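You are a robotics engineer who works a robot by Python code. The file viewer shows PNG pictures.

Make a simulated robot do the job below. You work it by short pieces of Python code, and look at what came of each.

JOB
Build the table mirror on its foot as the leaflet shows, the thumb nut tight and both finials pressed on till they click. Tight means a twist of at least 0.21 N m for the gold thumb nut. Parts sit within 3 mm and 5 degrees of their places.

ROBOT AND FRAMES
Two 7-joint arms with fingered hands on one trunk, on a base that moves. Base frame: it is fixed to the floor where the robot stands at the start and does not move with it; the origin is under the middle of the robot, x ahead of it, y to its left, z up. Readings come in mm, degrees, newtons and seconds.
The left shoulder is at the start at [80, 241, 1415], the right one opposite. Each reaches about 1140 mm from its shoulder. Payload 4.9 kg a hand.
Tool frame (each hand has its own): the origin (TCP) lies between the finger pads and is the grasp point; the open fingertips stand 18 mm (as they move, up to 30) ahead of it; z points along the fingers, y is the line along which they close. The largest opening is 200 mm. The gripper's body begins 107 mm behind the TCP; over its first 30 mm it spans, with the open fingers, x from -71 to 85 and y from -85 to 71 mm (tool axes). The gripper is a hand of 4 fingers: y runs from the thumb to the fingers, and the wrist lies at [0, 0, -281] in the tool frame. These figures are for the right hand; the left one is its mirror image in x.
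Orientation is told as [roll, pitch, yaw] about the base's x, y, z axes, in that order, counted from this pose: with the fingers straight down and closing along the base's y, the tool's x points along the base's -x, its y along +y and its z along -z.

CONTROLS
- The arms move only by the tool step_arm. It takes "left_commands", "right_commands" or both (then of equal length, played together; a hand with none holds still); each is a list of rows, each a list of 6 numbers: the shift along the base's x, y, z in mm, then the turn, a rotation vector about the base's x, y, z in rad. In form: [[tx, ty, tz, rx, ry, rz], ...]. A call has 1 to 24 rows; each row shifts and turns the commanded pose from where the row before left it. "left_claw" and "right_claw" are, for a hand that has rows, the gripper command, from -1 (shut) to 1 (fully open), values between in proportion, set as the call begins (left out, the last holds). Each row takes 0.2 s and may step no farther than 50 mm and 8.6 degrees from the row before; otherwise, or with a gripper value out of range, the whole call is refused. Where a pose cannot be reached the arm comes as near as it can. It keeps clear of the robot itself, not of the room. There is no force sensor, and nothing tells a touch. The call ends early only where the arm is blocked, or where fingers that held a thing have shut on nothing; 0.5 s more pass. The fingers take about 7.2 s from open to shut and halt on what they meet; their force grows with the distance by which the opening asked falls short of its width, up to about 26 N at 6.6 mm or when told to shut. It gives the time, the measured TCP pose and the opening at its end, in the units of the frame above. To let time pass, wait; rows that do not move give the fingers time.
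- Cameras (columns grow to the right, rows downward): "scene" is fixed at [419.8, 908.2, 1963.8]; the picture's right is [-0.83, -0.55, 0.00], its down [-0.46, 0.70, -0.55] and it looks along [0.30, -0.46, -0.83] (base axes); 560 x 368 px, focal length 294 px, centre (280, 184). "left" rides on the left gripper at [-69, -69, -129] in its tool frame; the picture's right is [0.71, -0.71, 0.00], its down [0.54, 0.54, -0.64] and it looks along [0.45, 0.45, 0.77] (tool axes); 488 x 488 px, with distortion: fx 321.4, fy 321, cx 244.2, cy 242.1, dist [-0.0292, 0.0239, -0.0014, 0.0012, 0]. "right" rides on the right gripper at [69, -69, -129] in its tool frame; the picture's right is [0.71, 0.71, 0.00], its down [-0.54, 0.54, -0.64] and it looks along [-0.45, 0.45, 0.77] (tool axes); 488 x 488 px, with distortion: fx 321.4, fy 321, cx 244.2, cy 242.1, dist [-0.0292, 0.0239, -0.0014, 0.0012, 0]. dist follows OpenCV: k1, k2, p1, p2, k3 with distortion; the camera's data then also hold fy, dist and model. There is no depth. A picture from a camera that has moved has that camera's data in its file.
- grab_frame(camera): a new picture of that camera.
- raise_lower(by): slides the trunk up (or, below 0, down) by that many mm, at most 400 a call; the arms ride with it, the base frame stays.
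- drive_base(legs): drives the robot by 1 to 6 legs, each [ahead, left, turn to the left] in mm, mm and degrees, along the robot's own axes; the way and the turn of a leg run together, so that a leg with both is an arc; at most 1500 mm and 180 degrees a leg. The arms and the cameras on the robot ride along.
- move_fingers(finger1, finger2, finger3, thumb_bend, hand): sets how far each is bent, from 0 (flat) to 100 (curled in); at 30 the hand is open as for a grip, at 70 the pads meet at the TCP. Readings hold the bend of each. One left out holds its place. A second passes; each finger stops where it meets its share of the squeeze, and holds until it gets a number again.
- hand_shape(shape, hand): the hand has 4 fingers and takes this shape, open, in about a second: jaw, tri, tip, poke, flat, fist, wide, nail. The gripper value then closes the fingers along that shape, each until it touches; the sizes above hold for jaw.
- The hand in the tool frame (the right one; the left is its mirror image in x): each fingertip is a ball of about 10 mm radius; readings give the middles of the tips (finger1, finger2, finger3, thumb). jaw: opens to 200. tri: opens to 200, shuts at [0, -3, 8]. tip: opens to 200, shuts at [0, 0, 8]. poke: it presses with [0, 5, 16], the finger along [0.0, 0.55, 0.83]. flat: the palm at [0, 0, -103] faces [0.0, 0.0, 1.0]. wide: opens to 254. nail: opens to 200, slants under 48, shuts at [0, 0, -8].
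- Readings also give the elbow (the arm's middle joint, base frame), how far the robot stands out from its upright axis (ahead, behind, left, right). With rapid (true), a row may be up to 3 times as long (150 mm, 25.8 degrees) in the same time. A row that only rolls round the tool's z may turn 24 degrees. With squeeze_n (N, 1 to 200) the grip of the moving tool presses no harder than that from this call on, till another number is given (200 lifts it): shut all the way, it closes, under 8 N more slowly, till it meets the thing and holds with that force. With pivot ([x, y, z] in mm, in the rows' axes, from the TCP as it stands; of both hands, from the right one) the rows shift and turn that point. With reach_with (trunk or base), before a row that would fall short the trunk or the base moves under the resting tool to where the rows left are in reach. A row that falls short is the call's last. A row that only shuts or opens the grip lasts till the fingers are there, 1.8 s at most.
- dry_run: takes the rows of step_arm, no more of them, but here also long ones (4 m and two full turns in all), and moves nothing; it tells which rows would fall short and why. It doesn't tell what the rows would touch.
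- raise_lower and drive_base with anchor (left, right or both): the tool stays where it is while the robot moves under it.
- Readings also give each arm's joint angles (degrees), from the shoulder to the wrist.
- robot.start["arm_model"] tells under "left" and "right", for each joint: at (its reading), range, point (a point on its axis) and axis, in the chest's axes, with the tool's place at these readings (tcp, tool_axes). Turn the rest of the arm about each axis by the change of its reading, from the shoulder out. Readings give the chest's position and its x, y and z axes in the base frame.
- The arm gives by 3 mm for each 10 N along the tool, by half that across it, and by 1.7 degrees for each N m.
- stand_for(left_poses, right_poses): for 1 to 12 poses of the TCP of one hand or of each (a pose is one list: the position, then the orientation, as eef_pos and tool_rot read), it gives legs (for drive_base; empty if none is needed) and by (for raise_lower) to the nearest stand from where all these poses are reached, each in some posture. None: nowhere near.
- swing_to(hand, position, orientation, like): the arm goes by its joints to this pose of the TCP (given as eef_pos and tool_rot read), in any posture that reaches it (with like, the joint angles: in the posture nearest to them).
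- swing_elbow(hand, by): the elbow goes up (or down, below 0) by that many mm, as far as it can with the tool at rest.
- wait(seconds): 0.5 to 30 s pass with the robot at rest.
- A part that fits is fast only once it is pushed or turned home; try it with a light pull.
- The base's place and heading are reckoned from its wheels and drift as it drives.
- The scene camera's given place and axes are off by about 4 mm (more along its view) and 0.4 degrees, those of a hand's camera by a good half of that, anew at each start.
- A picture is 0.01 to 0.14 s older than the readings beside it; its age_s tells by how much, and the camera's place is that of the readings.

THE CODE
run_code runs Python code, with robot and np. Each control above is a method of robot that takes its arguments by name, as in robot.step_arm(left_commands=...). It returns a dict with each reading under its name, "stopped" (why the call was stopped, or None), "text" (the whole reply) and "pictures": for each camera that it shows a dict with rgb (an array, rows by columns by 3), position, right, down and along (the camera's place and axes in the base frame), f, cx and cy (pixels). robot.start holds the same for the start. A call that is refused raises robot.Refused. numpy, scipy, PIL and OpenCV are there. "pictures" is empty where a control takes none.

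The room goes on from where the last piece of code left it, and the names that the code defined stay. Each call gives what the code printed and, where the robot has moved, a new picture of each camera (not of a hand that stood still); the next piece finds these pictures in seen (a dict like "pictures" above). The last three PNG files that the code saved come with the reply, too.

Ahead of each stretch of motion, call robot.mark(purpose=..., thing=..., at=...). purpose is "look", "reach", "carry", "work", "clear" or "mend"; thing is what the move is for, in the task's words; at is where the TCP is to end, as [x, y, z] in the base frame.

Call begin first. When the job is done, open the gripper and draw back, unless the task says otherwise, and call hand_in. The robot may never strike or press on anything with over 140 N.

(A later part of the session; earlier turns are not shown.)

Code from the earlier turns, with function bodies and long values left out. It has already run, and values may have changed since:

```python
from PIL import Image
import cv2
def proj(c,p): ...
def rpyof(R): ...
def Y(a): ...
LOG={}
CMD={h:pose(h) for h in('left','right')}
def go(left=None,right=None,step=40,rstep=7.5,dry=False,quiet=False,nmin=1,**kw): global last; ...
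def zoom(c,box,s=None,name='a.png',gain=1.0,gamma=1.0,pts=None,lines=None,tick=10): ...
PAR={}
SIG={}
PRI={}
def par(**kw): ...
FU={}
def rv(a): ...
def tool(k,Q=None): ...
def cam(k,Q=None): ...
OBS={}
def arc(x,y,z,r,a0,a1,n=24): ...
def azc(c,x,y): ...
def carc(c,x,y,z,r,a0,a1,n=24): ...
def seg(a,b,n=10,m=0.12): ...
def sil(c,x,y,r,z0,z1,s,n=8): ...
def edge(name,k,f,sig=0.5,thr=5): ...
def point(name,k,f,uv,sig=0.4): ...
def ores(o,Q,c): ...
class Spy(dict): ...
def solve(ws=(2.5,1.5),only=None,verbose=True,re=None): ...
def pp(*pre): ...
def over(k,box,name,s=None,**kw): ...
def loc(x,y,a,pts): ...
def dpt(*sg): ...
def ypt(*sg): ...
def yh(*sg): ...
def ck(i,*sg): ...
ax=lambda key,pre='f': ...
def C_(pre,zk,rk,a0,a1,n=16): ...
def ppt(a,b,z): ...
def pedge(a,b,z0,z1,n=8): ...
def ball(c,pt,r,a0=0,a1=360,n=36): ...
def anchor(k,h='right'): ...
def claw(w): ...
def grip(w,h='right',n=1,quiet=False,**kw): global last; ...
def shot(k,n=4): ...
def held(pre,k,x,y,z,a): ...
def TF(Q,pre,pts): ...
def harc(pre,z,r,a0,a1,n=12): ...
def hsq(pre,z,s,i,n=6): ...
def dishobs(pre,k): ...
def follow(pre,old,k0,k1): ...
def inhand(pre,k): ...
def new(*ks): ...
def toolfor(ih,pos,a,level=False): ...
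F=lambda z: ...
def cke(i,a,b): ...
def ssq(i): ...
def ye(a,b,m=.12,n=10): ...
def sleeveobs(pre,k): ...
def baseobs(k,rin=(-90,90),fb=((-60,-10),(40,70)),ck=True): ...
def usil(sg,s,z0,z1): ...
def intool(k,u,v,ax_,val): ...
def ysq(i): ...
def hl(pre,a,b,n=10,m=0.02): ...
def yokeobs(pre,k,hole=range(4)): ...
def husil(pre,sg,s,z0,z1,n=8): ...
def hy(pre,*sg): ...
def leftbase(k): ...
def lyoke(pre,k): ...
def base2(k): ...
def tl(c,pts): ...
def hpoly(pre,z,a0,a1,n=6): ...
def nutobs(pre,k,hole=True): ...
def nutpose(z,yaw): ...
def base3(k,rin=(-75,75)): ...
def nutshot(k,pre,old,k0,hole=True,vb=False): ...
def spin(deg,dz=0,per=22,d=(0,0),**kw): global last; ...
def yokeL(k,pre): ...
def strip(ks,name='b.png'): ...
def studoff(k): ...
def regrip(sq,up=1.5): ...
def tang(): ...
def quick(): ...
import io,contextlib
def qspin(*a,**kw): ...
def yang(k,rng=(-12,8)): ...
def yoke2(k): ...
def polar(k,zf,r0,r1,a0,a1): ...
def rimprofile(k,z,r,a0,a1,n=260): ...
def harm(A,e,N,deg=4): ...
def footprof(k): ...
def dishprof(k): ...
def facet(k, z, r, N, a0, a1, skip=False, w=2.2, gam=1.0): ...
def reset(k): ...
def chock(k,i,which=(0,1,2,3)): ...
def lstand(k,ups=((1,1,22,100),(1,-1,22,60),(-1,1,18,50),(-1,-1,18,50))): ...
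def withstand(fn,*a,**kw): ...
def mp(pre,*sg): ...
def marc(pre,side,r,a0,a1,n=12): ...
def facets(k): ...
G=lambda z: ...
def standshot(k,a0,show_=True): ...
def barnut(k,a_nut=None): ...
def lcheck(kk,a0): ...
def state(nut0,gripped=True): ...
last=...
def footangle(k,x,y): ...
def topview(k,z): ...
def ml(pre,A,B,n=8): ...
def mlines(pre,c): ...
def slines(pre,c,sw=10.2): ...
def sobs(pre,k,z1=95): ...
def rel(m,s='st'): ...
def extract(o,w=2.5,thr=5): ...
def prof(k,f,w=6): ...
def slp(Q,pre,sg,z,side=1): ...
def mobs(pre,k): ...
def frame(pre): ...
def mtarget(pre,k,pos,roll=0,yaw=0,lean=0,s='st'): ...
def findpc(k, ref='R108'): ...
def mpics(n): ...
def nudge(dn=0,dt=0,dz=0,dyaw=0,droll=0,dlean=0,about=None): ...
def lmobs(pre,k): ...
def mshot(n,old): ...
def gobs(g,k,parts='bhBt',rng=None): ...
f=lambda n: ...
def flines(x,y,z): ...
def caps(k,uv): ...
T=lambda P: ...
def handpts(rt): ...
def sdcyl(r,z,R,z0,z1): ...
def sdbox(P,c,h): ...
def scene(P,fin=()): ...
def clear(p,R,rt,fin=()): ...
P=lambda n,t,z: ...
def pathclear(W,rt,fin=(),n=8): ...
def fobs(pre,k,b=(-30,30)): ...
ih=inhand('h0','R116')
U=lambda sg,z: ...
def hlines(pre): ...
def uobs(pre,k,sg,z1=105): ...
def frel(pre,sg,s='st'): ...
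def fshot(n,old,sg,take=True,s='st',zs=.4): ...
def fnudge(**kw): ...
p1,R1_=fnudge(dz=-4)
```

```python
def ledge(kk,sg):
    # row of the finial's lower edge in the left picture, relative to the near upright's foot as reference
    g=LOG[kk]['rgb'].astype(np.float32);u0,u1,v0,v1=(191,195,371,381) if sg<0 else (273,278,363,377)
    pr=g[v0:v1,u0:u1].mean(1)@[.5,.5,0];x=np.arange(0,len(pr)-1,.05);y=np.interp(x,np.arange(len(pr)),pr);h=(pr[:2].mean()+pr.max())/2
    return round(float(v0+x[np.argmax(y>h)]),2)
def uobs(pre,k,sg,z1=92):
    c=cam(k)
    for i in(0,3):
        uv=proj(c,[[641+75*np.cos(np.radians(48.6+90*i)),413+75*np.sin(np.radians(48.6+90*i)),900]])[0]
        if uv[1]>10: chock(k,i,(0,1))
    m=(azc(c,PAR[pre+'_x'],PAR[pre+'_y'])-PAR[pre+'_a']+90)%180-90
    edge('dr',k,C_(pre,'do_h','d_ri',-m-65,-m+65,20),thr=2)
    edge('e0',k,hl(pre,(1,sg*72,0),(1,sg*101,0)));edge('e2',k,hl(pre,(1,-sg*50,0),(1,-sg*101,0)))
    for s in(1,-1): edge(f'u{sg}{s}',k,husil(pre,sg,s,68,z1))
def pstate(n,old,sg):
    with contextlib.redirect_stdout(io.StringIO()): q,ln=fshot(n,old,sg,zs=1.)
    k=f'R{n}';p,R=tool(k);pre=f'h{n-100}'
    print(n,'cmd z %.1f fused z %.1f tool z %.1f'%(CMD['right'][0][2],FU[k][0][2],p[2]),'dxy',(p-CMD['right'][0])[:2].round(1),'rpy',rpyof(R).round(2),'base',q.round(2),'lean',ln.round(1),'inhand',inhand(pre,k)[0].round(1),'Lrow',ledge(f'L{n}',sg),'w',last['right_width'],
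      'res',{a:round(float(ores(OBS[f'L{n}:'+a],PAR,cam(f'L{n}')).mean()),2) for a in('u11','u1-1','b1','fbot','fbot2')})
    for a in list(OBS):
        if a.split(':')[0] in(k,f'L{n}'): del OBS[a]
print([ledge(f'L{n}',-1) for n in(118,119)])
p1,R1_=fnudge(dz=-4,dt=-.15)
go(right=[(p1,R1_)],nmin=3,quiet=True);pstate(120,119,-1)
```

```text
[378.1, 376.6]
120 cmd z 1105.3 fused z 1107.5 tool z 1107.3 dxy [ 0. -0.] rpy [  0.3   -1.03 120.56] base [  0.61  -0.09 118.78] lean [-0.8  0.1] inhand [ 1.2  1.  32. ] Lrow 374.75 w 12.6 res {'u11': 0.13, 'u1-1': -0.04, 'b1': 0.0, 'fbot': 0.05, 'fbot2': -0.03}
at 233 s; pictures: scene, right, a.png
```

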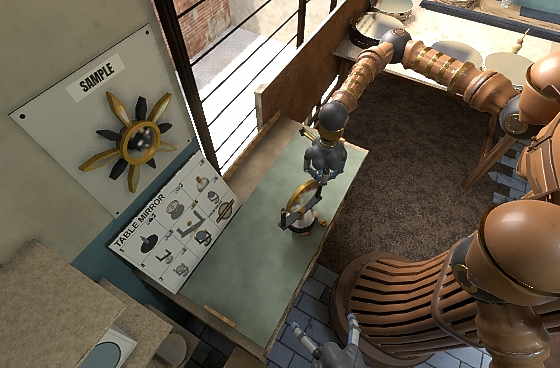

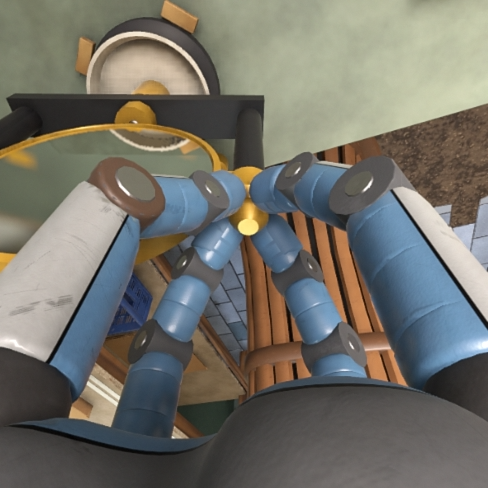

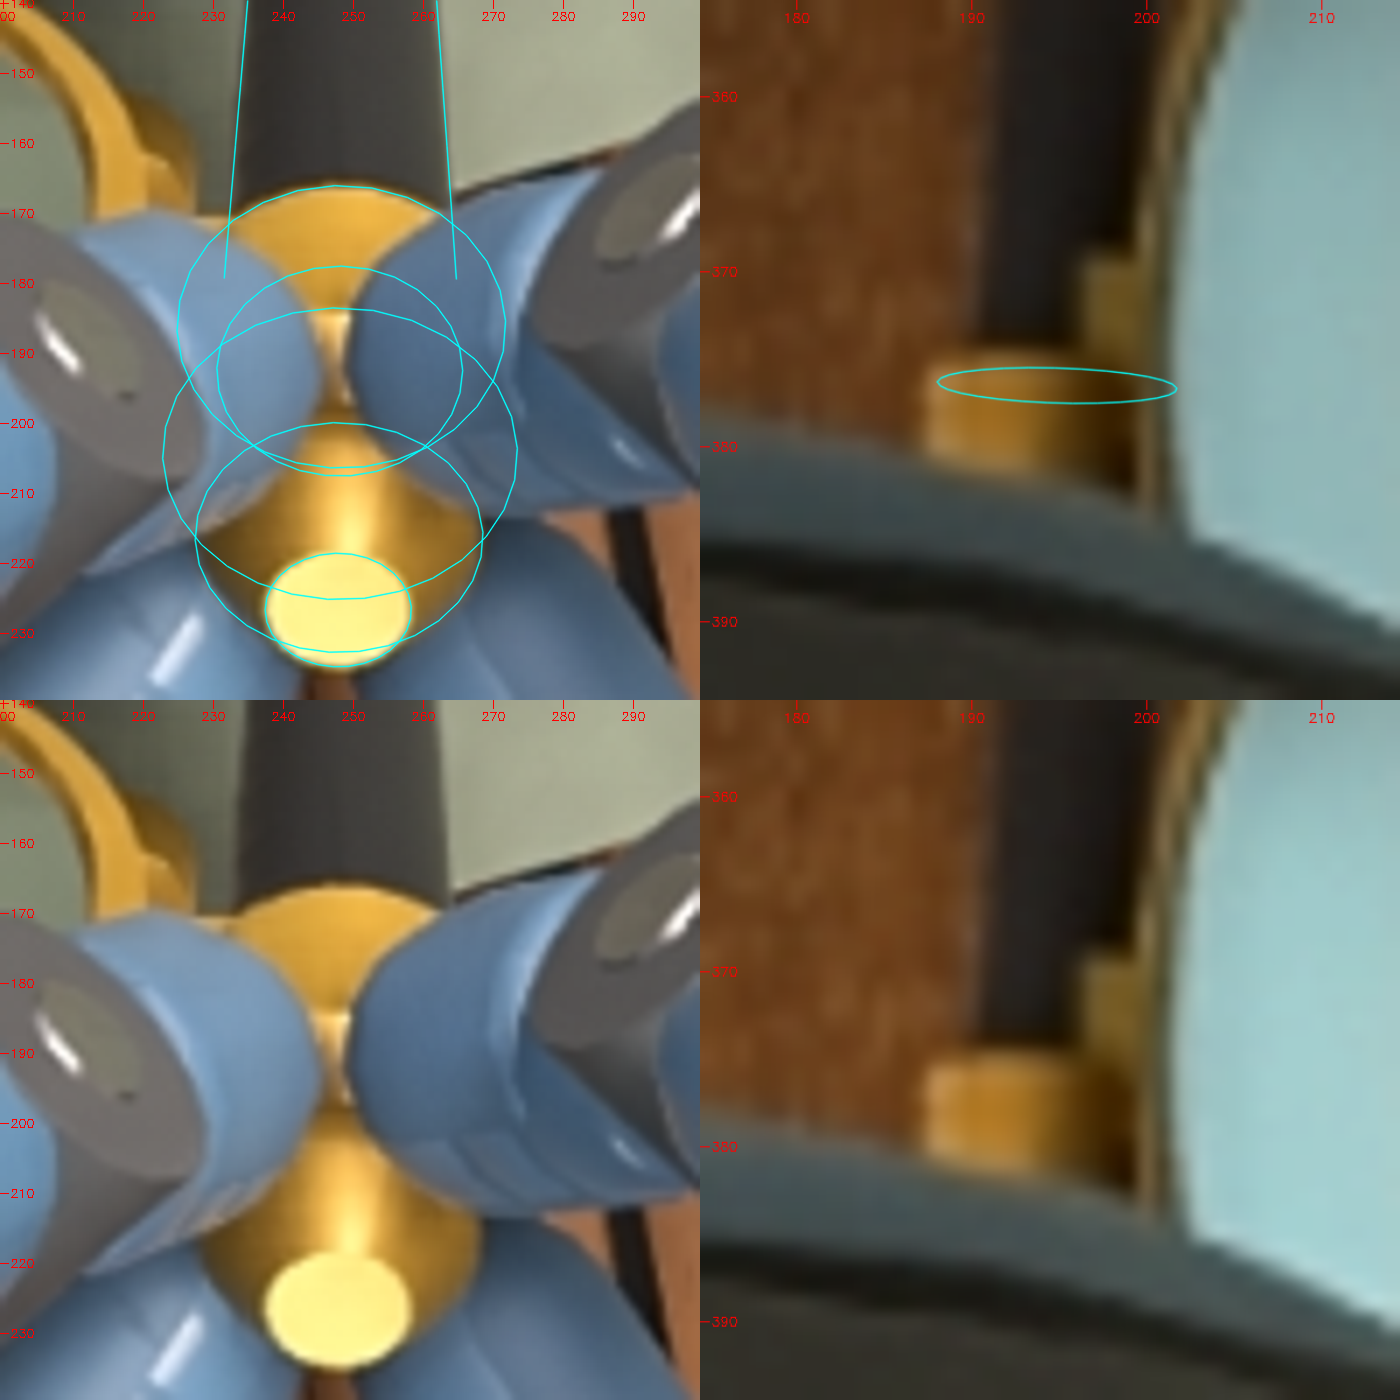

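```python
p1,R1_=fnudge(dz=-3)
go(right=[(p1,R1_)],nmin=3,quiet=True);pstate(121,120,-1)
```

```text
121 cmd z 1102.3 fused z 1107.2 tool z 1107.2 dxy [0.2 0. ] rpy [  0.26  -1.03 120.55] base [  0.69  -0.15 118.97] lean [-0.8  0.2] inhand [ 1.3  1.2 31.7] Lrow 374.65 w 12.7 res {'u11': 0.1, 'u1-1': -0.05, 'b1': -0.02, 'fbot': 0.05, 'fbot2': -0.1}
at 234 s; pictures: scene, a.png
```

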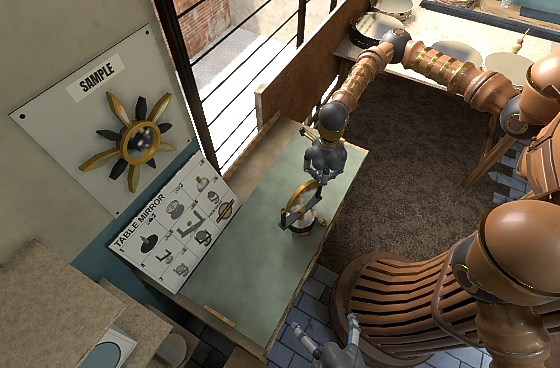

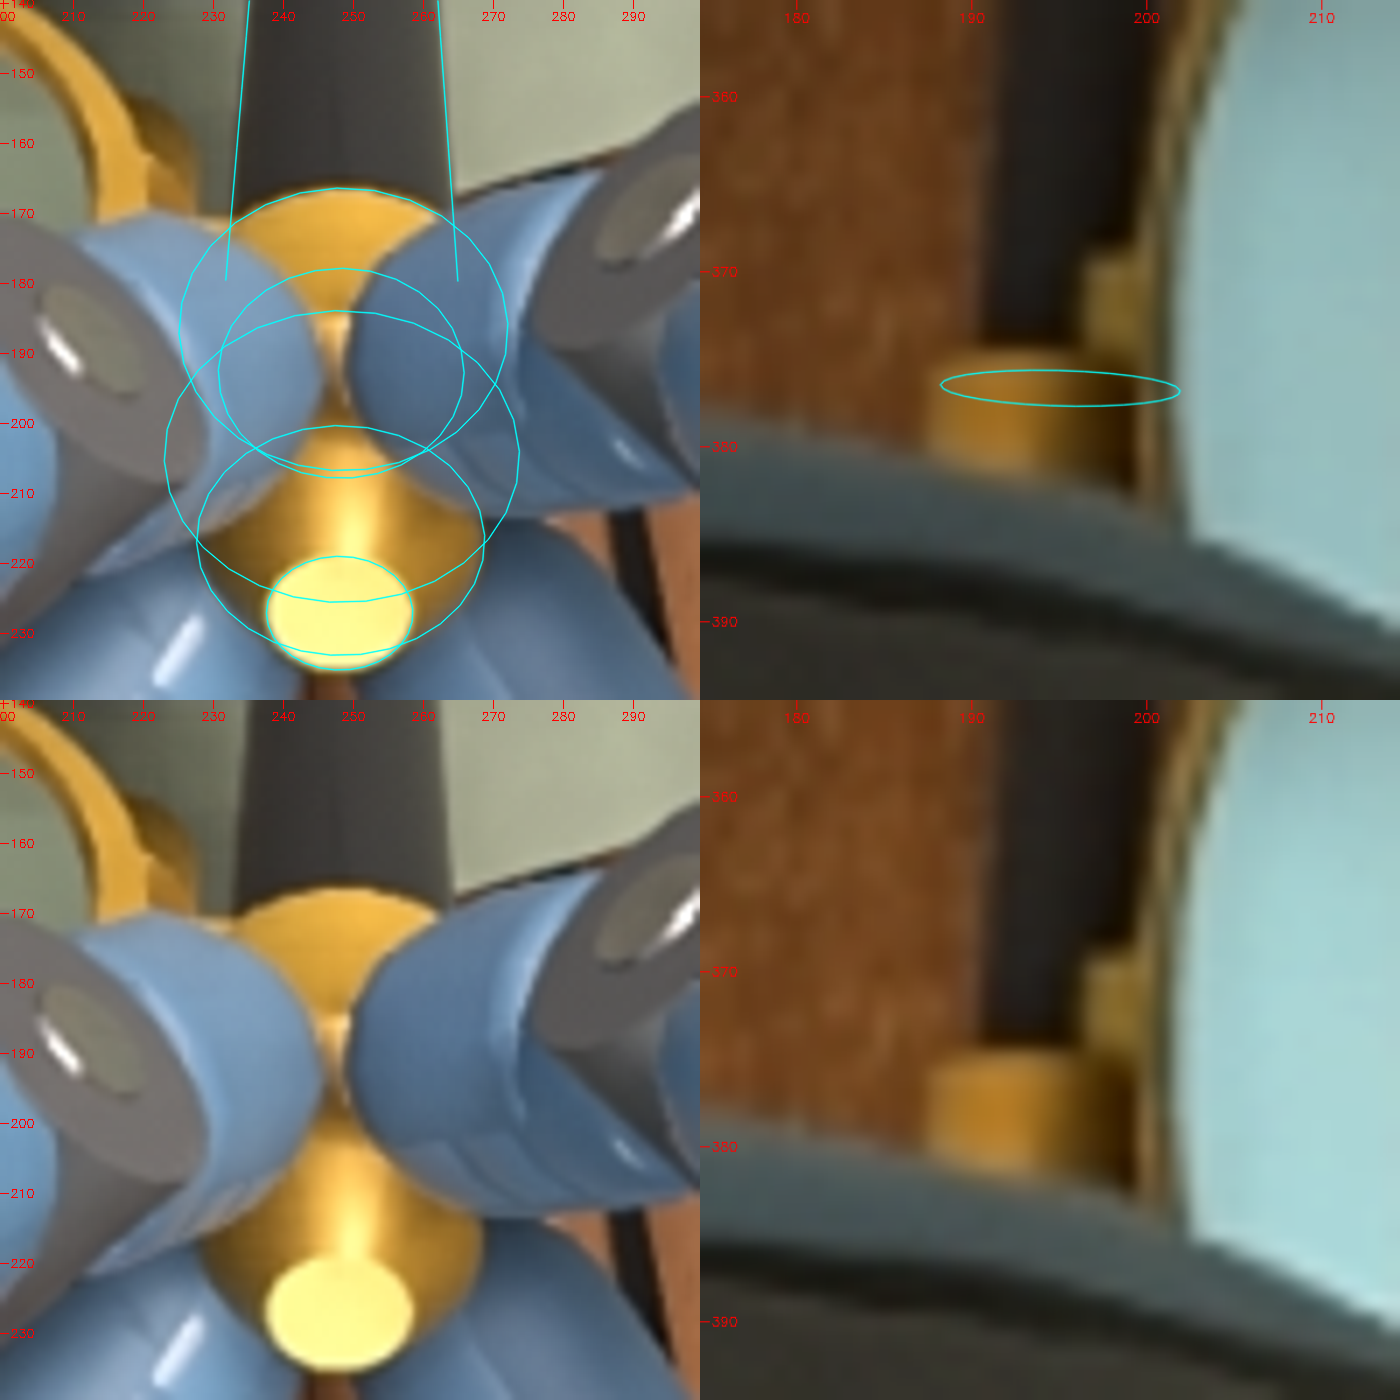

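```python
p1,R1_=fnudge(dz=-2.5)
go(right=[(p1,R1_)],nmin=2,quiet=True);pstate(122,121,-1)
z_seat=tool('R122')[0][2]
if z_seat>1106.2:
    p,R=CMD['right'];go(right=[(np.r_[p[:2],1106.8],R),(np.r_[p[:2],1108.2],R),(np.r_[p[:2],1109.3],R)],step=4,quiet=True);pstate(123,122,-1)
```

```text
122 cmd z 1099.8 fused z 1107.0 tool z 1107.0 dxy [ 0.1 -0. ] rpy [  0.2   -1.02 120.59] base [  0.65  -0.08 119.  ] lean [-0.7  0.1] inhand [ 1.2  1.1 31.5] Lrow 374.65 w 12.9 res {'u11': 0.12, 'u1-1': -0.06, 'b1': 0.0, 'fbot': 0.04, 'fbot2': -0.05}
123 cmd z 1109.3 fused z 1107.9 tool z 1107.8 dxy [ 0.1 -0.2] rpy [  0.37  -1.05 120.54] base [  1.2   -0.13 119.79] lean [-0.4  0.2] inhand [ 1.5  0.6 31.4] Lrow 374.65 w 12.7 res {'u11': 0.13, 'u1-1': -0.07, 'b1': -0.01, 'fbot': 0.03, 'fbot2': -0.06}
at 236 s; pictures: scene, a.png
```

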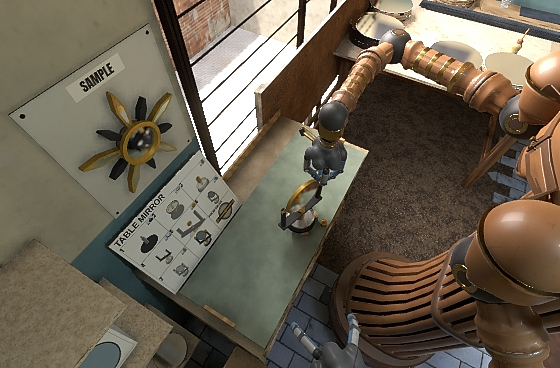

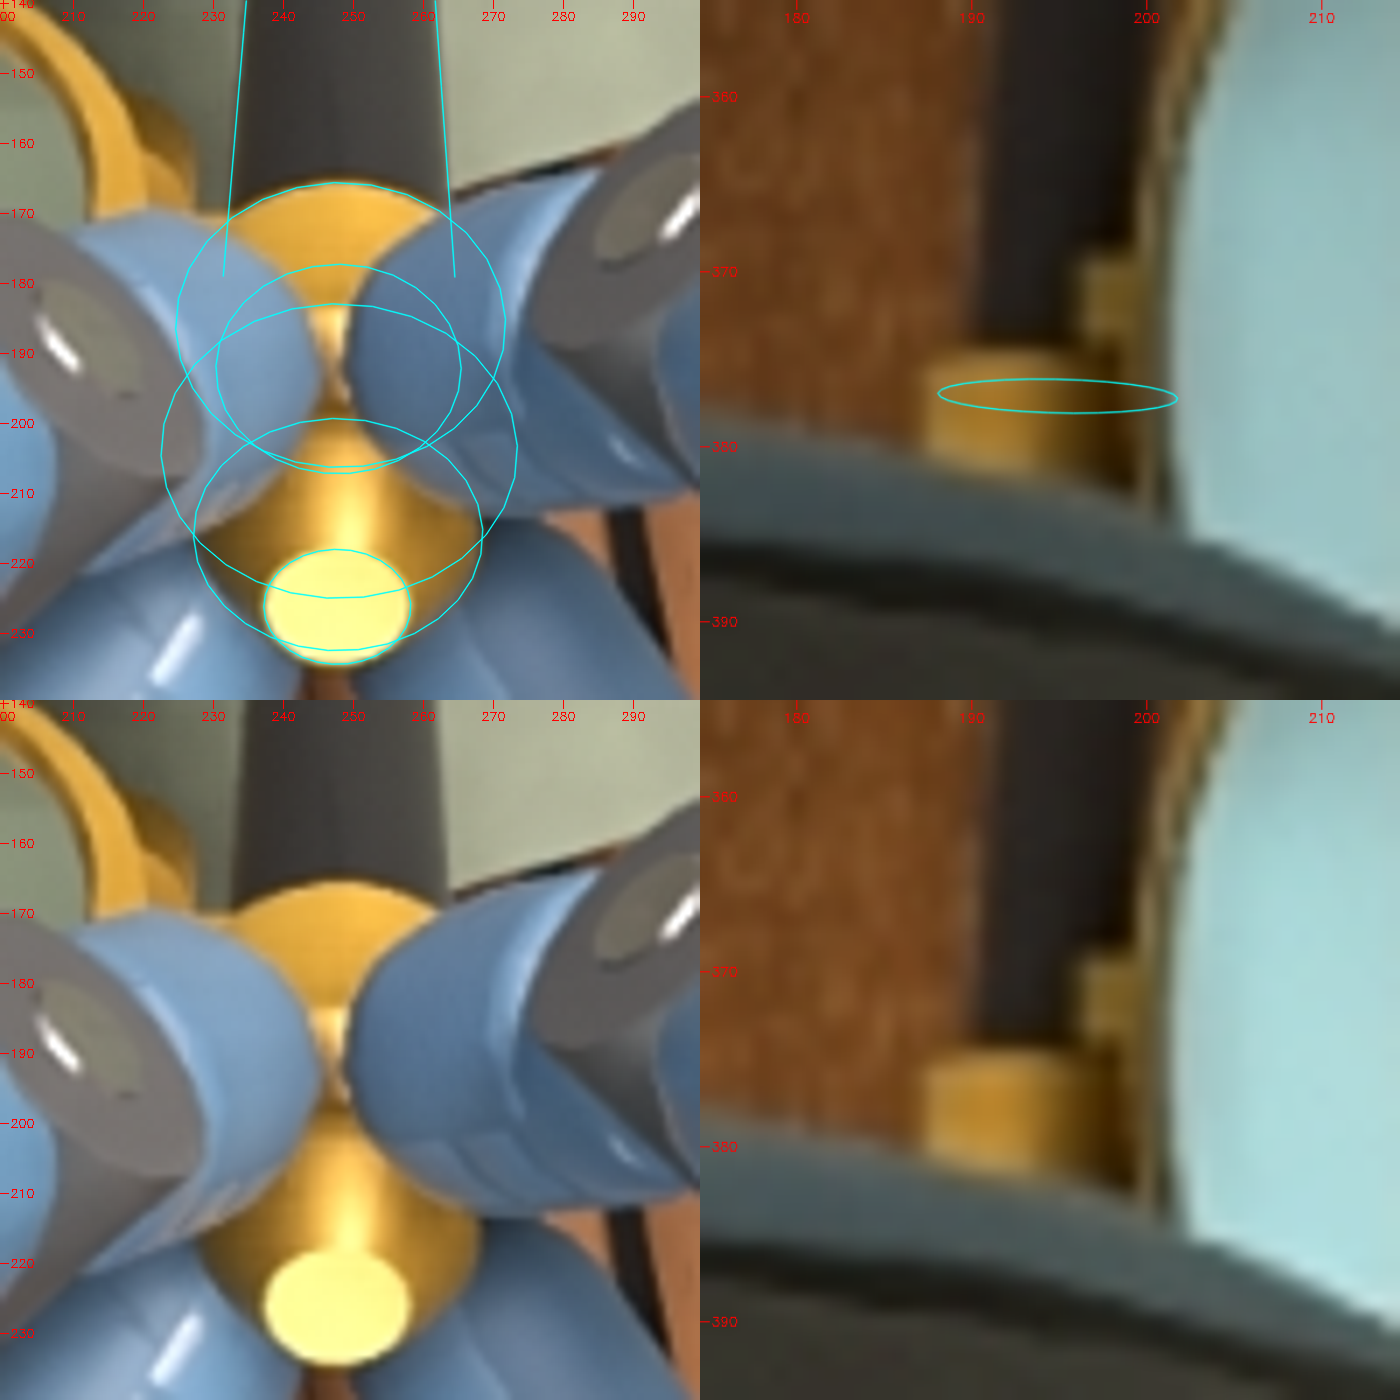

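```python
p,R=CMD['right'];go(right=[(np.r_[p[:2],1110.4],R)],nmin=2,quiet=True);pstate(124,122,-1)
A=LOG['L124']['rgb'].astype(float);B=LOG['L117']['rgb'].astype(float)
Image.fromarray(np.clip(128+3*(A-B),0,255).astype(np.uint8)).crop((150,255,310,415)).resize((800,800),Image.BICUBIC).save('b.png')
```

```text
124 cmd z 1110.4 fused z 1109.1 tool z 1109.2 dxy [0.8 0.3] rpy [  0.49  -1.17 120.52] base [  1.     0.32 120.98] lean [0.5 0.4] inhand [ 1.1  1.2 31.7] Lrow 375.7 w 12.7 res {'u11': 0.17, 'u1-1': -0.01, 'b1': -0.01, 'fbot': 0.04, 'fbot2': -0.07}
at 237 s; pictures: scene, a.png, b.png
```

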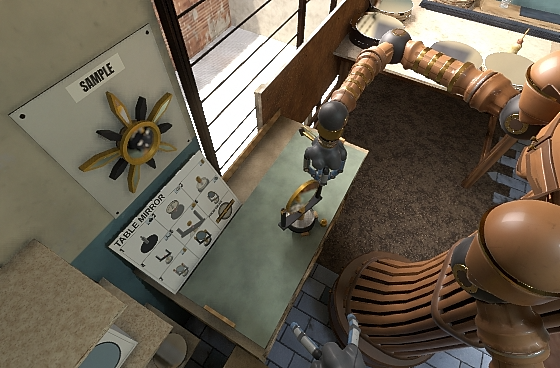

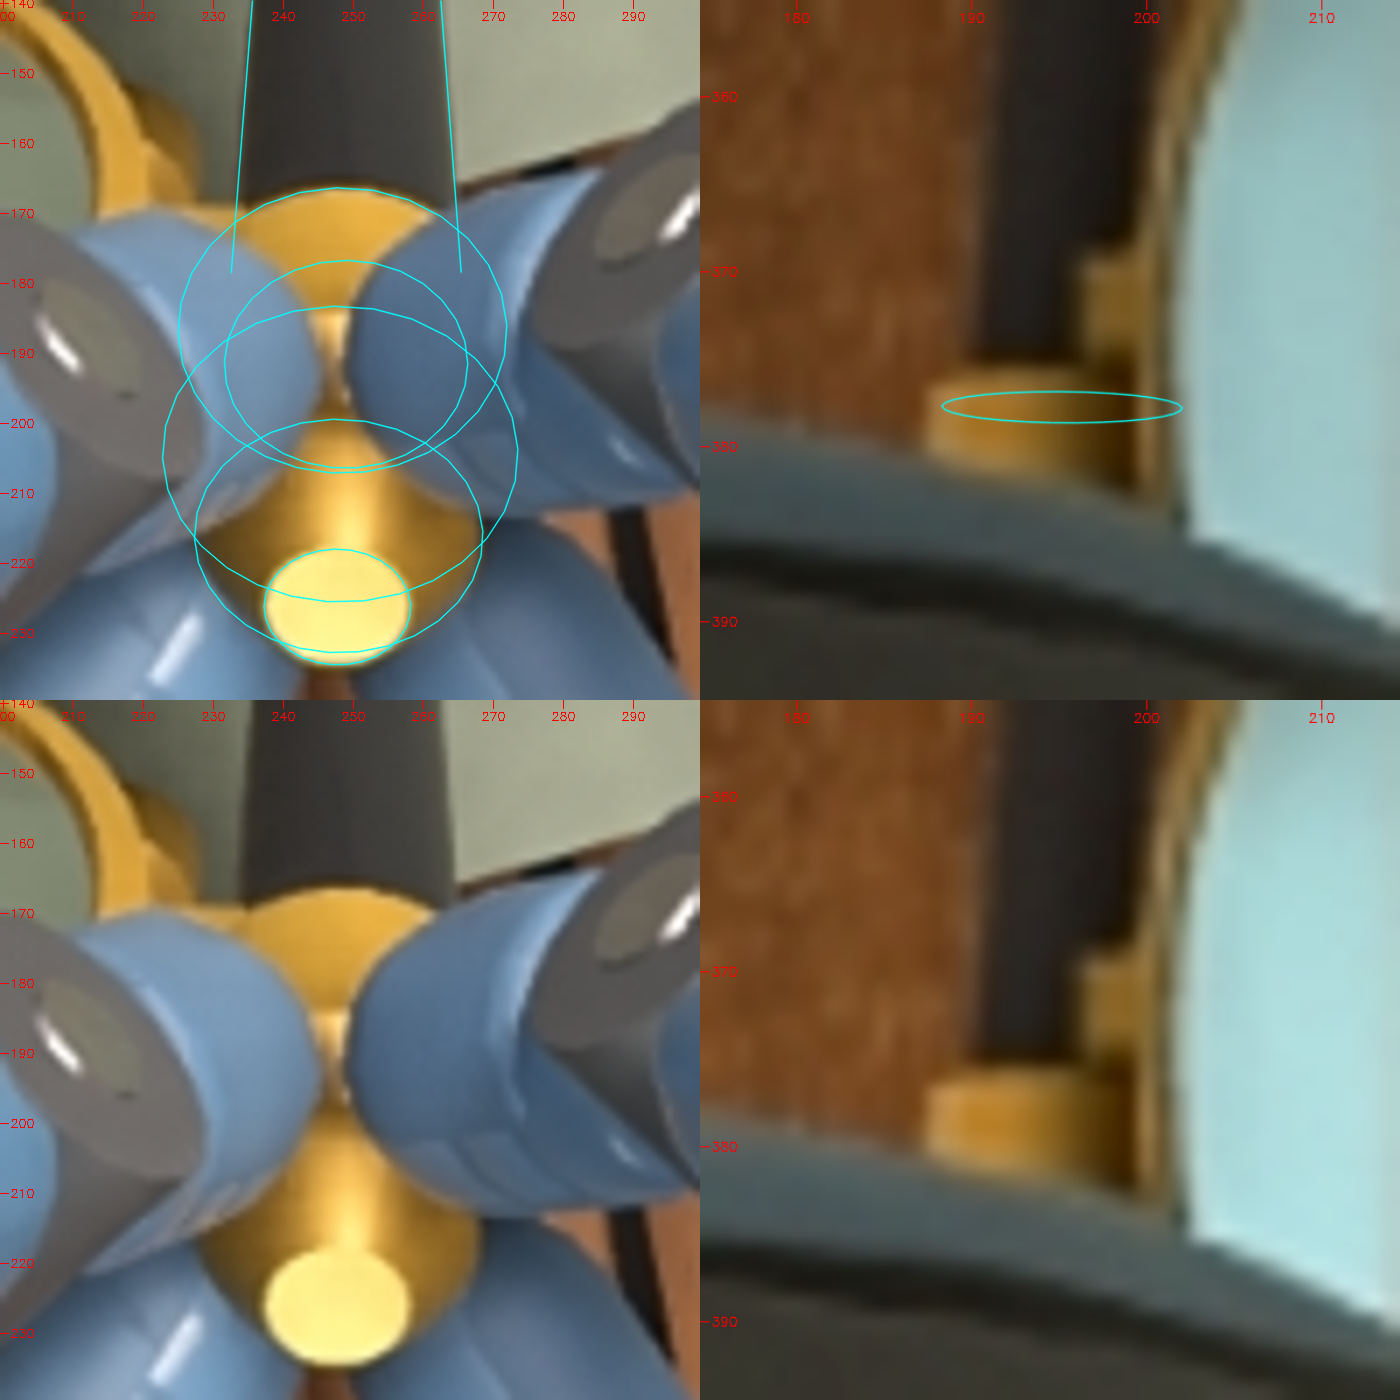

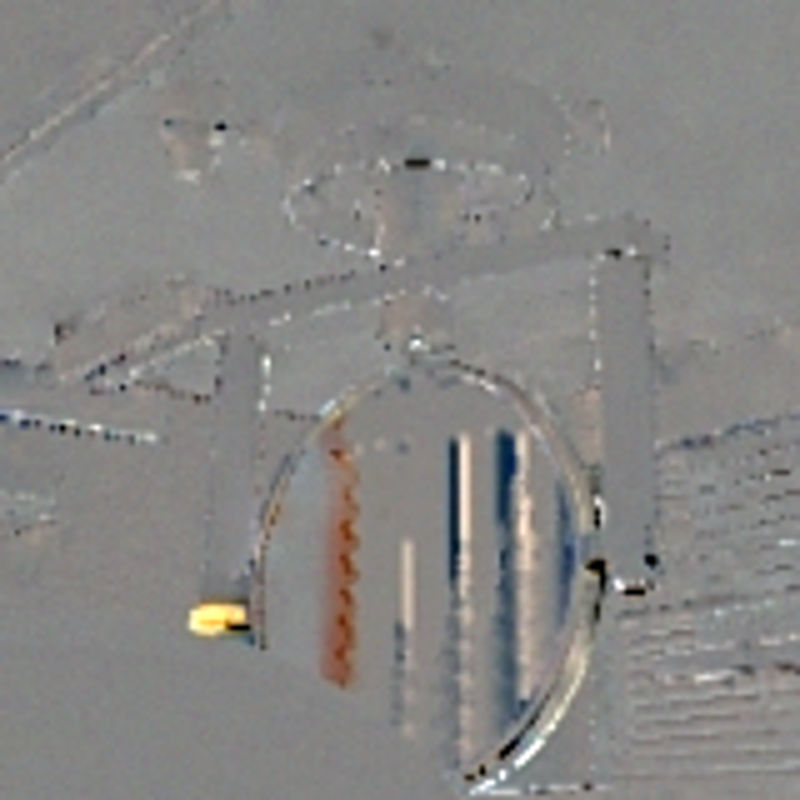

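```python
robot.mark(purpose='work',thing='first finial',at=[619.0,326.7,1106.0])
p,R=CMD['right'];go(right=[(np.r_[p[:2],1118.5],R)],nmin=3,right_claw=-1,squeeze_n=200);pstate(125,119,-1)
```

```text
t 239.1 stopped None
right [617.4, 327.2, 1118.1] [0.5, -1.2, 120.4] w 12.6 jaw [68.0, 67.0, 68.0, 68.0] 
   tips [[16.0, -0.2, 7.0], [-0.7, 17.1, 7.4], [-14.9, 0.2, 8.1], [-1.1, -14.3, 6.4]] 
   q [24.8, 87.0, -89.7, 118.1, 88.3, -90.8, -117.2] elbow [601.1, -96.8, 1387.4] cmd [ 618.93  326.57 1118.5 ] [  0.21  -1.34 120.2 ]
125 cmd z 1118.5 fused z 1117.6 tool z 1117.5 dxy [-0.5  0.9] rpy [  0.38  -1.13 120.51] base [ -0.46   0.59 129.21] lean [-0.2  0.1] inhand [ 1.1  1.3 31.7] Lrow 378.6 w 12.6 res {'u11': 0.17, 'u1-1': -0.01, 'b1': 0.01, 'fbot': 0.03, 'fbot2': -0.05}
at 239 s; pictures: scene, right, a.png
```

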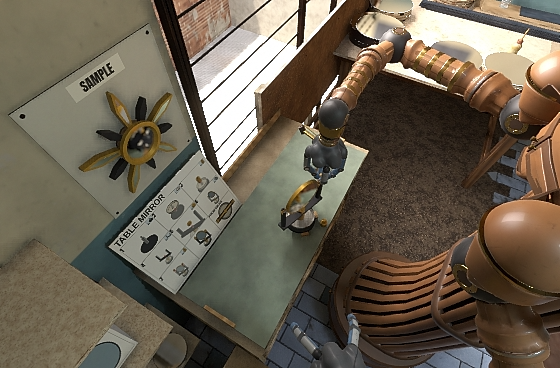

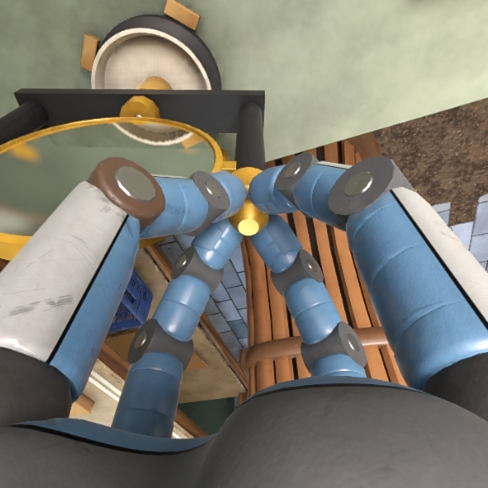

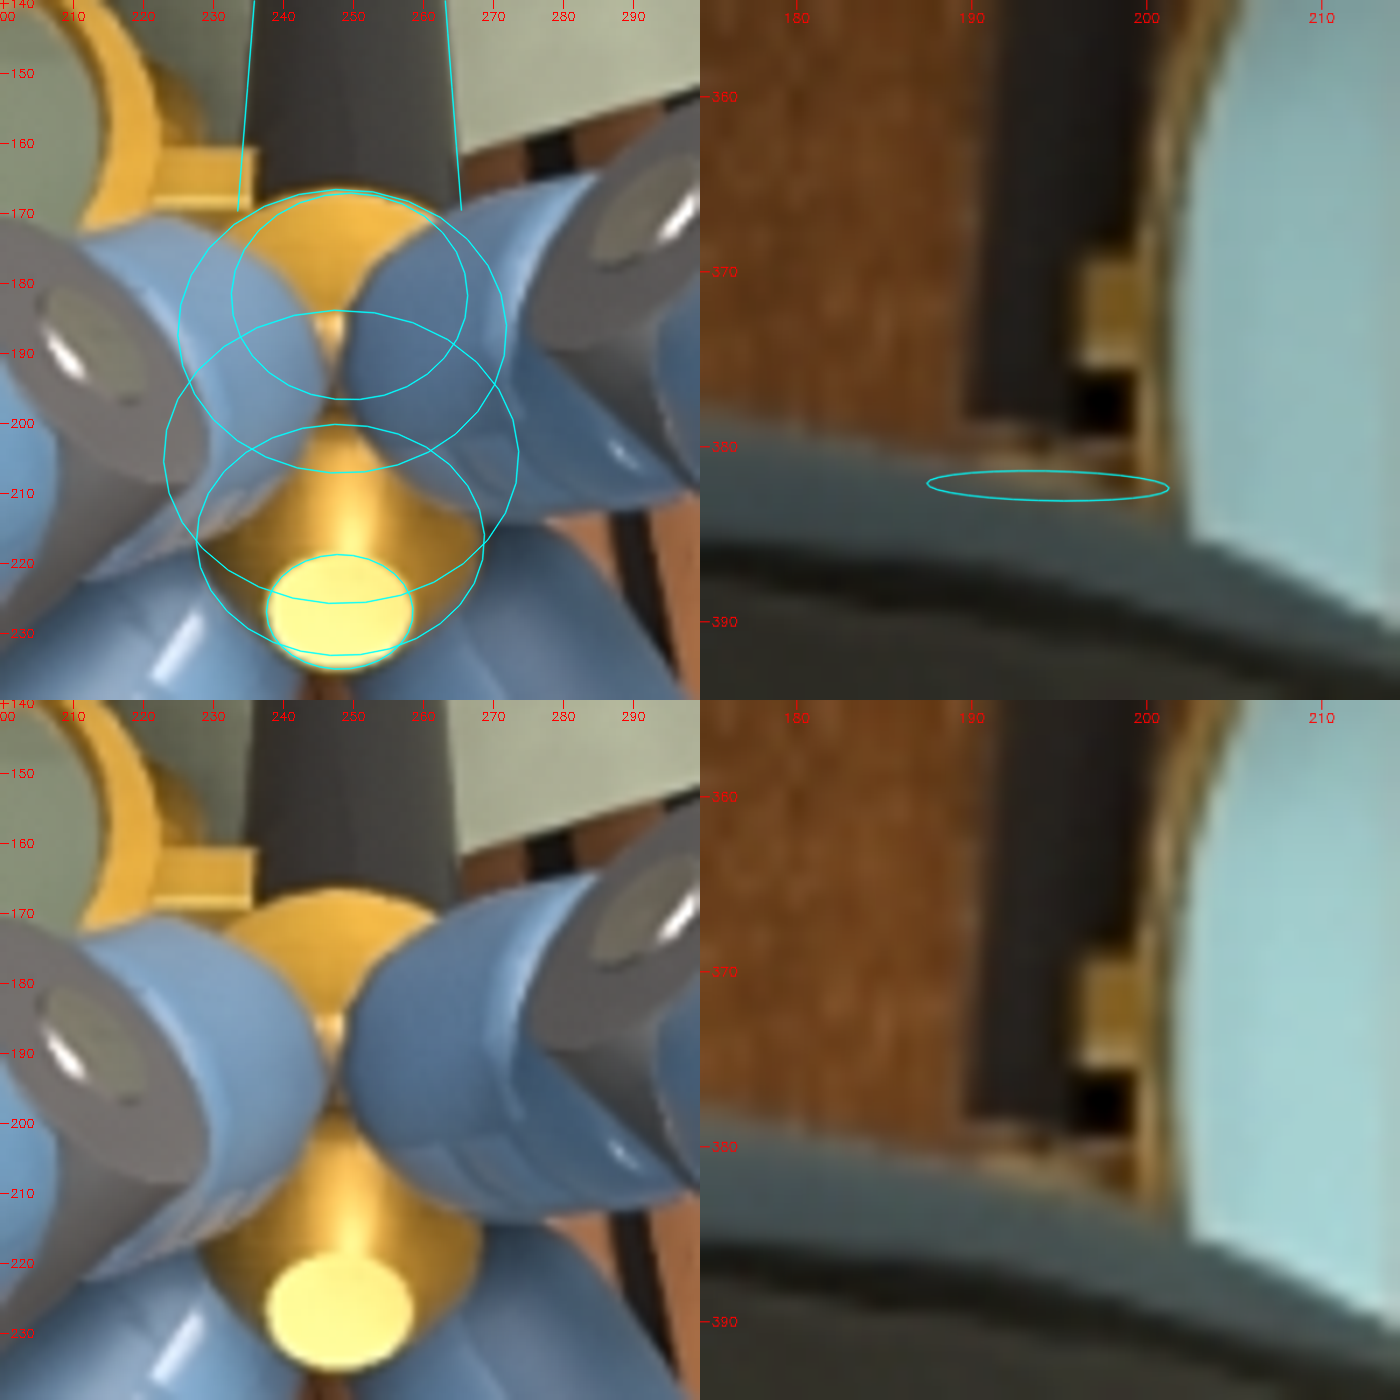

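```python
def pinrow(k):
    g=LOG[k]['rgb'].astype(np.float32)
    def row(u0,u1,v0,v1,sgn=1):
        pr=g[v0:v1,u0:u1].mean(1)@[.5,.5,0]*sgn;x=np.arange(0,len(pr)-1,.02);y=np.interp(x,np.arange(len(pr)),pr);h=(pr[:2].mean()+pr[-2:].mean())/2
        return round(float(v0+x[np.argmax(y>h)]),2)
    return row(244,252,161,171),row(225,255,91,101,-1)
for n in range(118,126): print(n,pinrow(f'R{n}'))
p,R=CMD['right'];go(right=[(np.r_[p[:2],1113.6],R)],nmin=3,quiet=True);pstate(126,125,-1)
```

```text
118 (166.44, 92.0)
119 (166.34, 92.9)
120 (166.2, 94.62)
121 (166.5, 94.9)
122 (166.62, 95.0)
123 (165.58, 94.42)
124 (166.48, 94.24)
125 (166.6, 94.6)
126 cmd z 1113.6 fused z 1114.1 tool z 1114.0 dxy [0.9 0.1] rpy [  0.43  -1.16 120.57] base [  1.28   0.17 126.28] lean [0.1 0. ] inhand [ 1.2  1.1 31.3] Lrow 378.7 w 12.6 res {'u11': 0.17, 'u1-1': 0.01, 'b1': -0.01, 'fbot': 0.03, 'fbot2': -0.05}
at 240 s; pictures: scene, right, a.png
```

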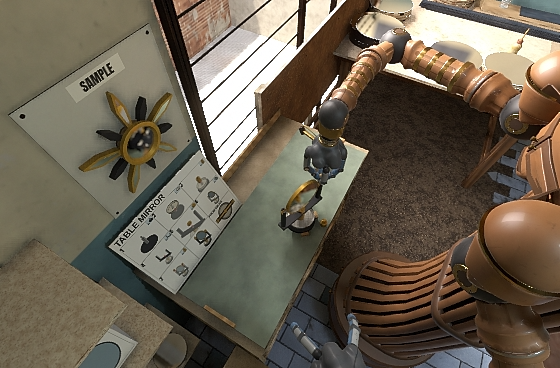

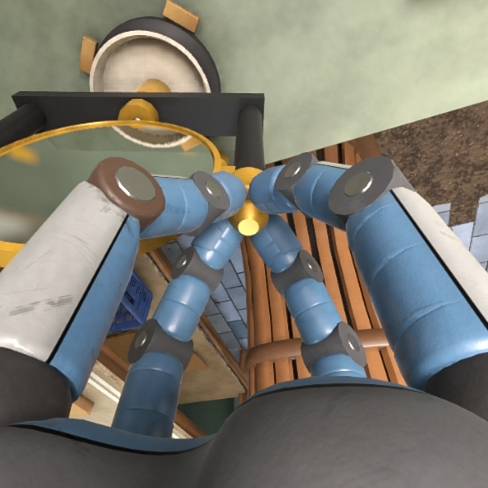

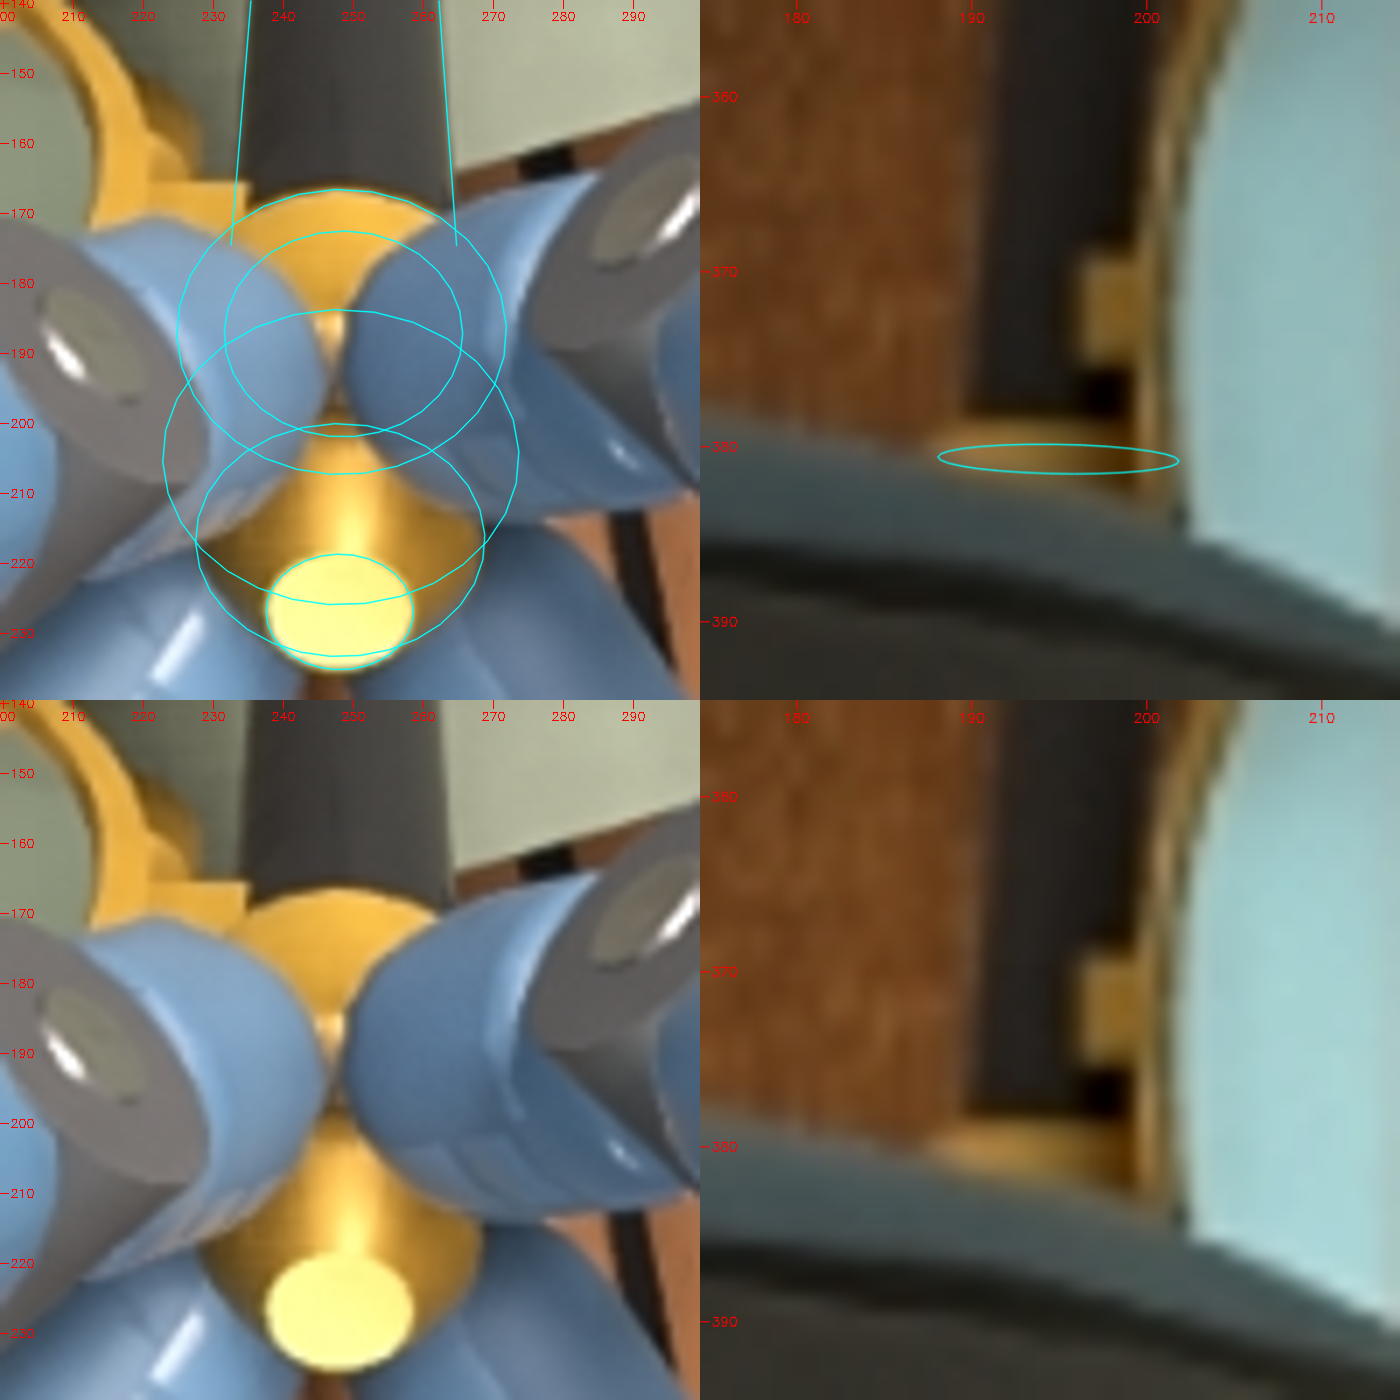

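```python
p1,R1_=fnudge(dn=-.45,dz=-.3)
go(right=[(p1,R1_),(p1-[0,0,1.5],R1_),(p1-[0,0,4],R1_),(np.r_[p1[:2],1106.5],R1_)],quiet=True);pstate(127,118,-1)
if tool('R127')[0][2]<1108.5:
    go(right=[(np.r_[p1[:2],1097.3],R1_)],nmin=4,quiet=True);pstate(128,118,-1)
```

```text
127 cmd z 1106.5 fused z 1107.5 tool z 1107.4 dxy [0.2 0. ] rpy [  0.39  -1.06 120.6 ] base [  0.15   0.17 119.18] lean [-0.4 -0.2] inhand [ 1.   1.  31.8] Lrow 374.95 w 12.6 res {'u11': 0.17, 'u1-1': 0.01, 'b1': -0.0, 'fbot': 0.05, 'fbot2': -0.07}
128 cmd z 1097.3 fused z 1106.0 tool z 1106.1 dxy [ 0.6 -0.3] rpy [  0.19  -1.04 120.62] base [  0.42  -0.19 117.89] lean [-1.   0.1] inhand [ 1.   1.3 31.7] Lrow 374.7 w 13.2 res {'u11': 0.2, 'u1-1': 0.01, 'b1': 0.01, 'fbot': 0.04, 'fbot2': -0.05}
at 242 s; pictures: scene, right, a.png
```

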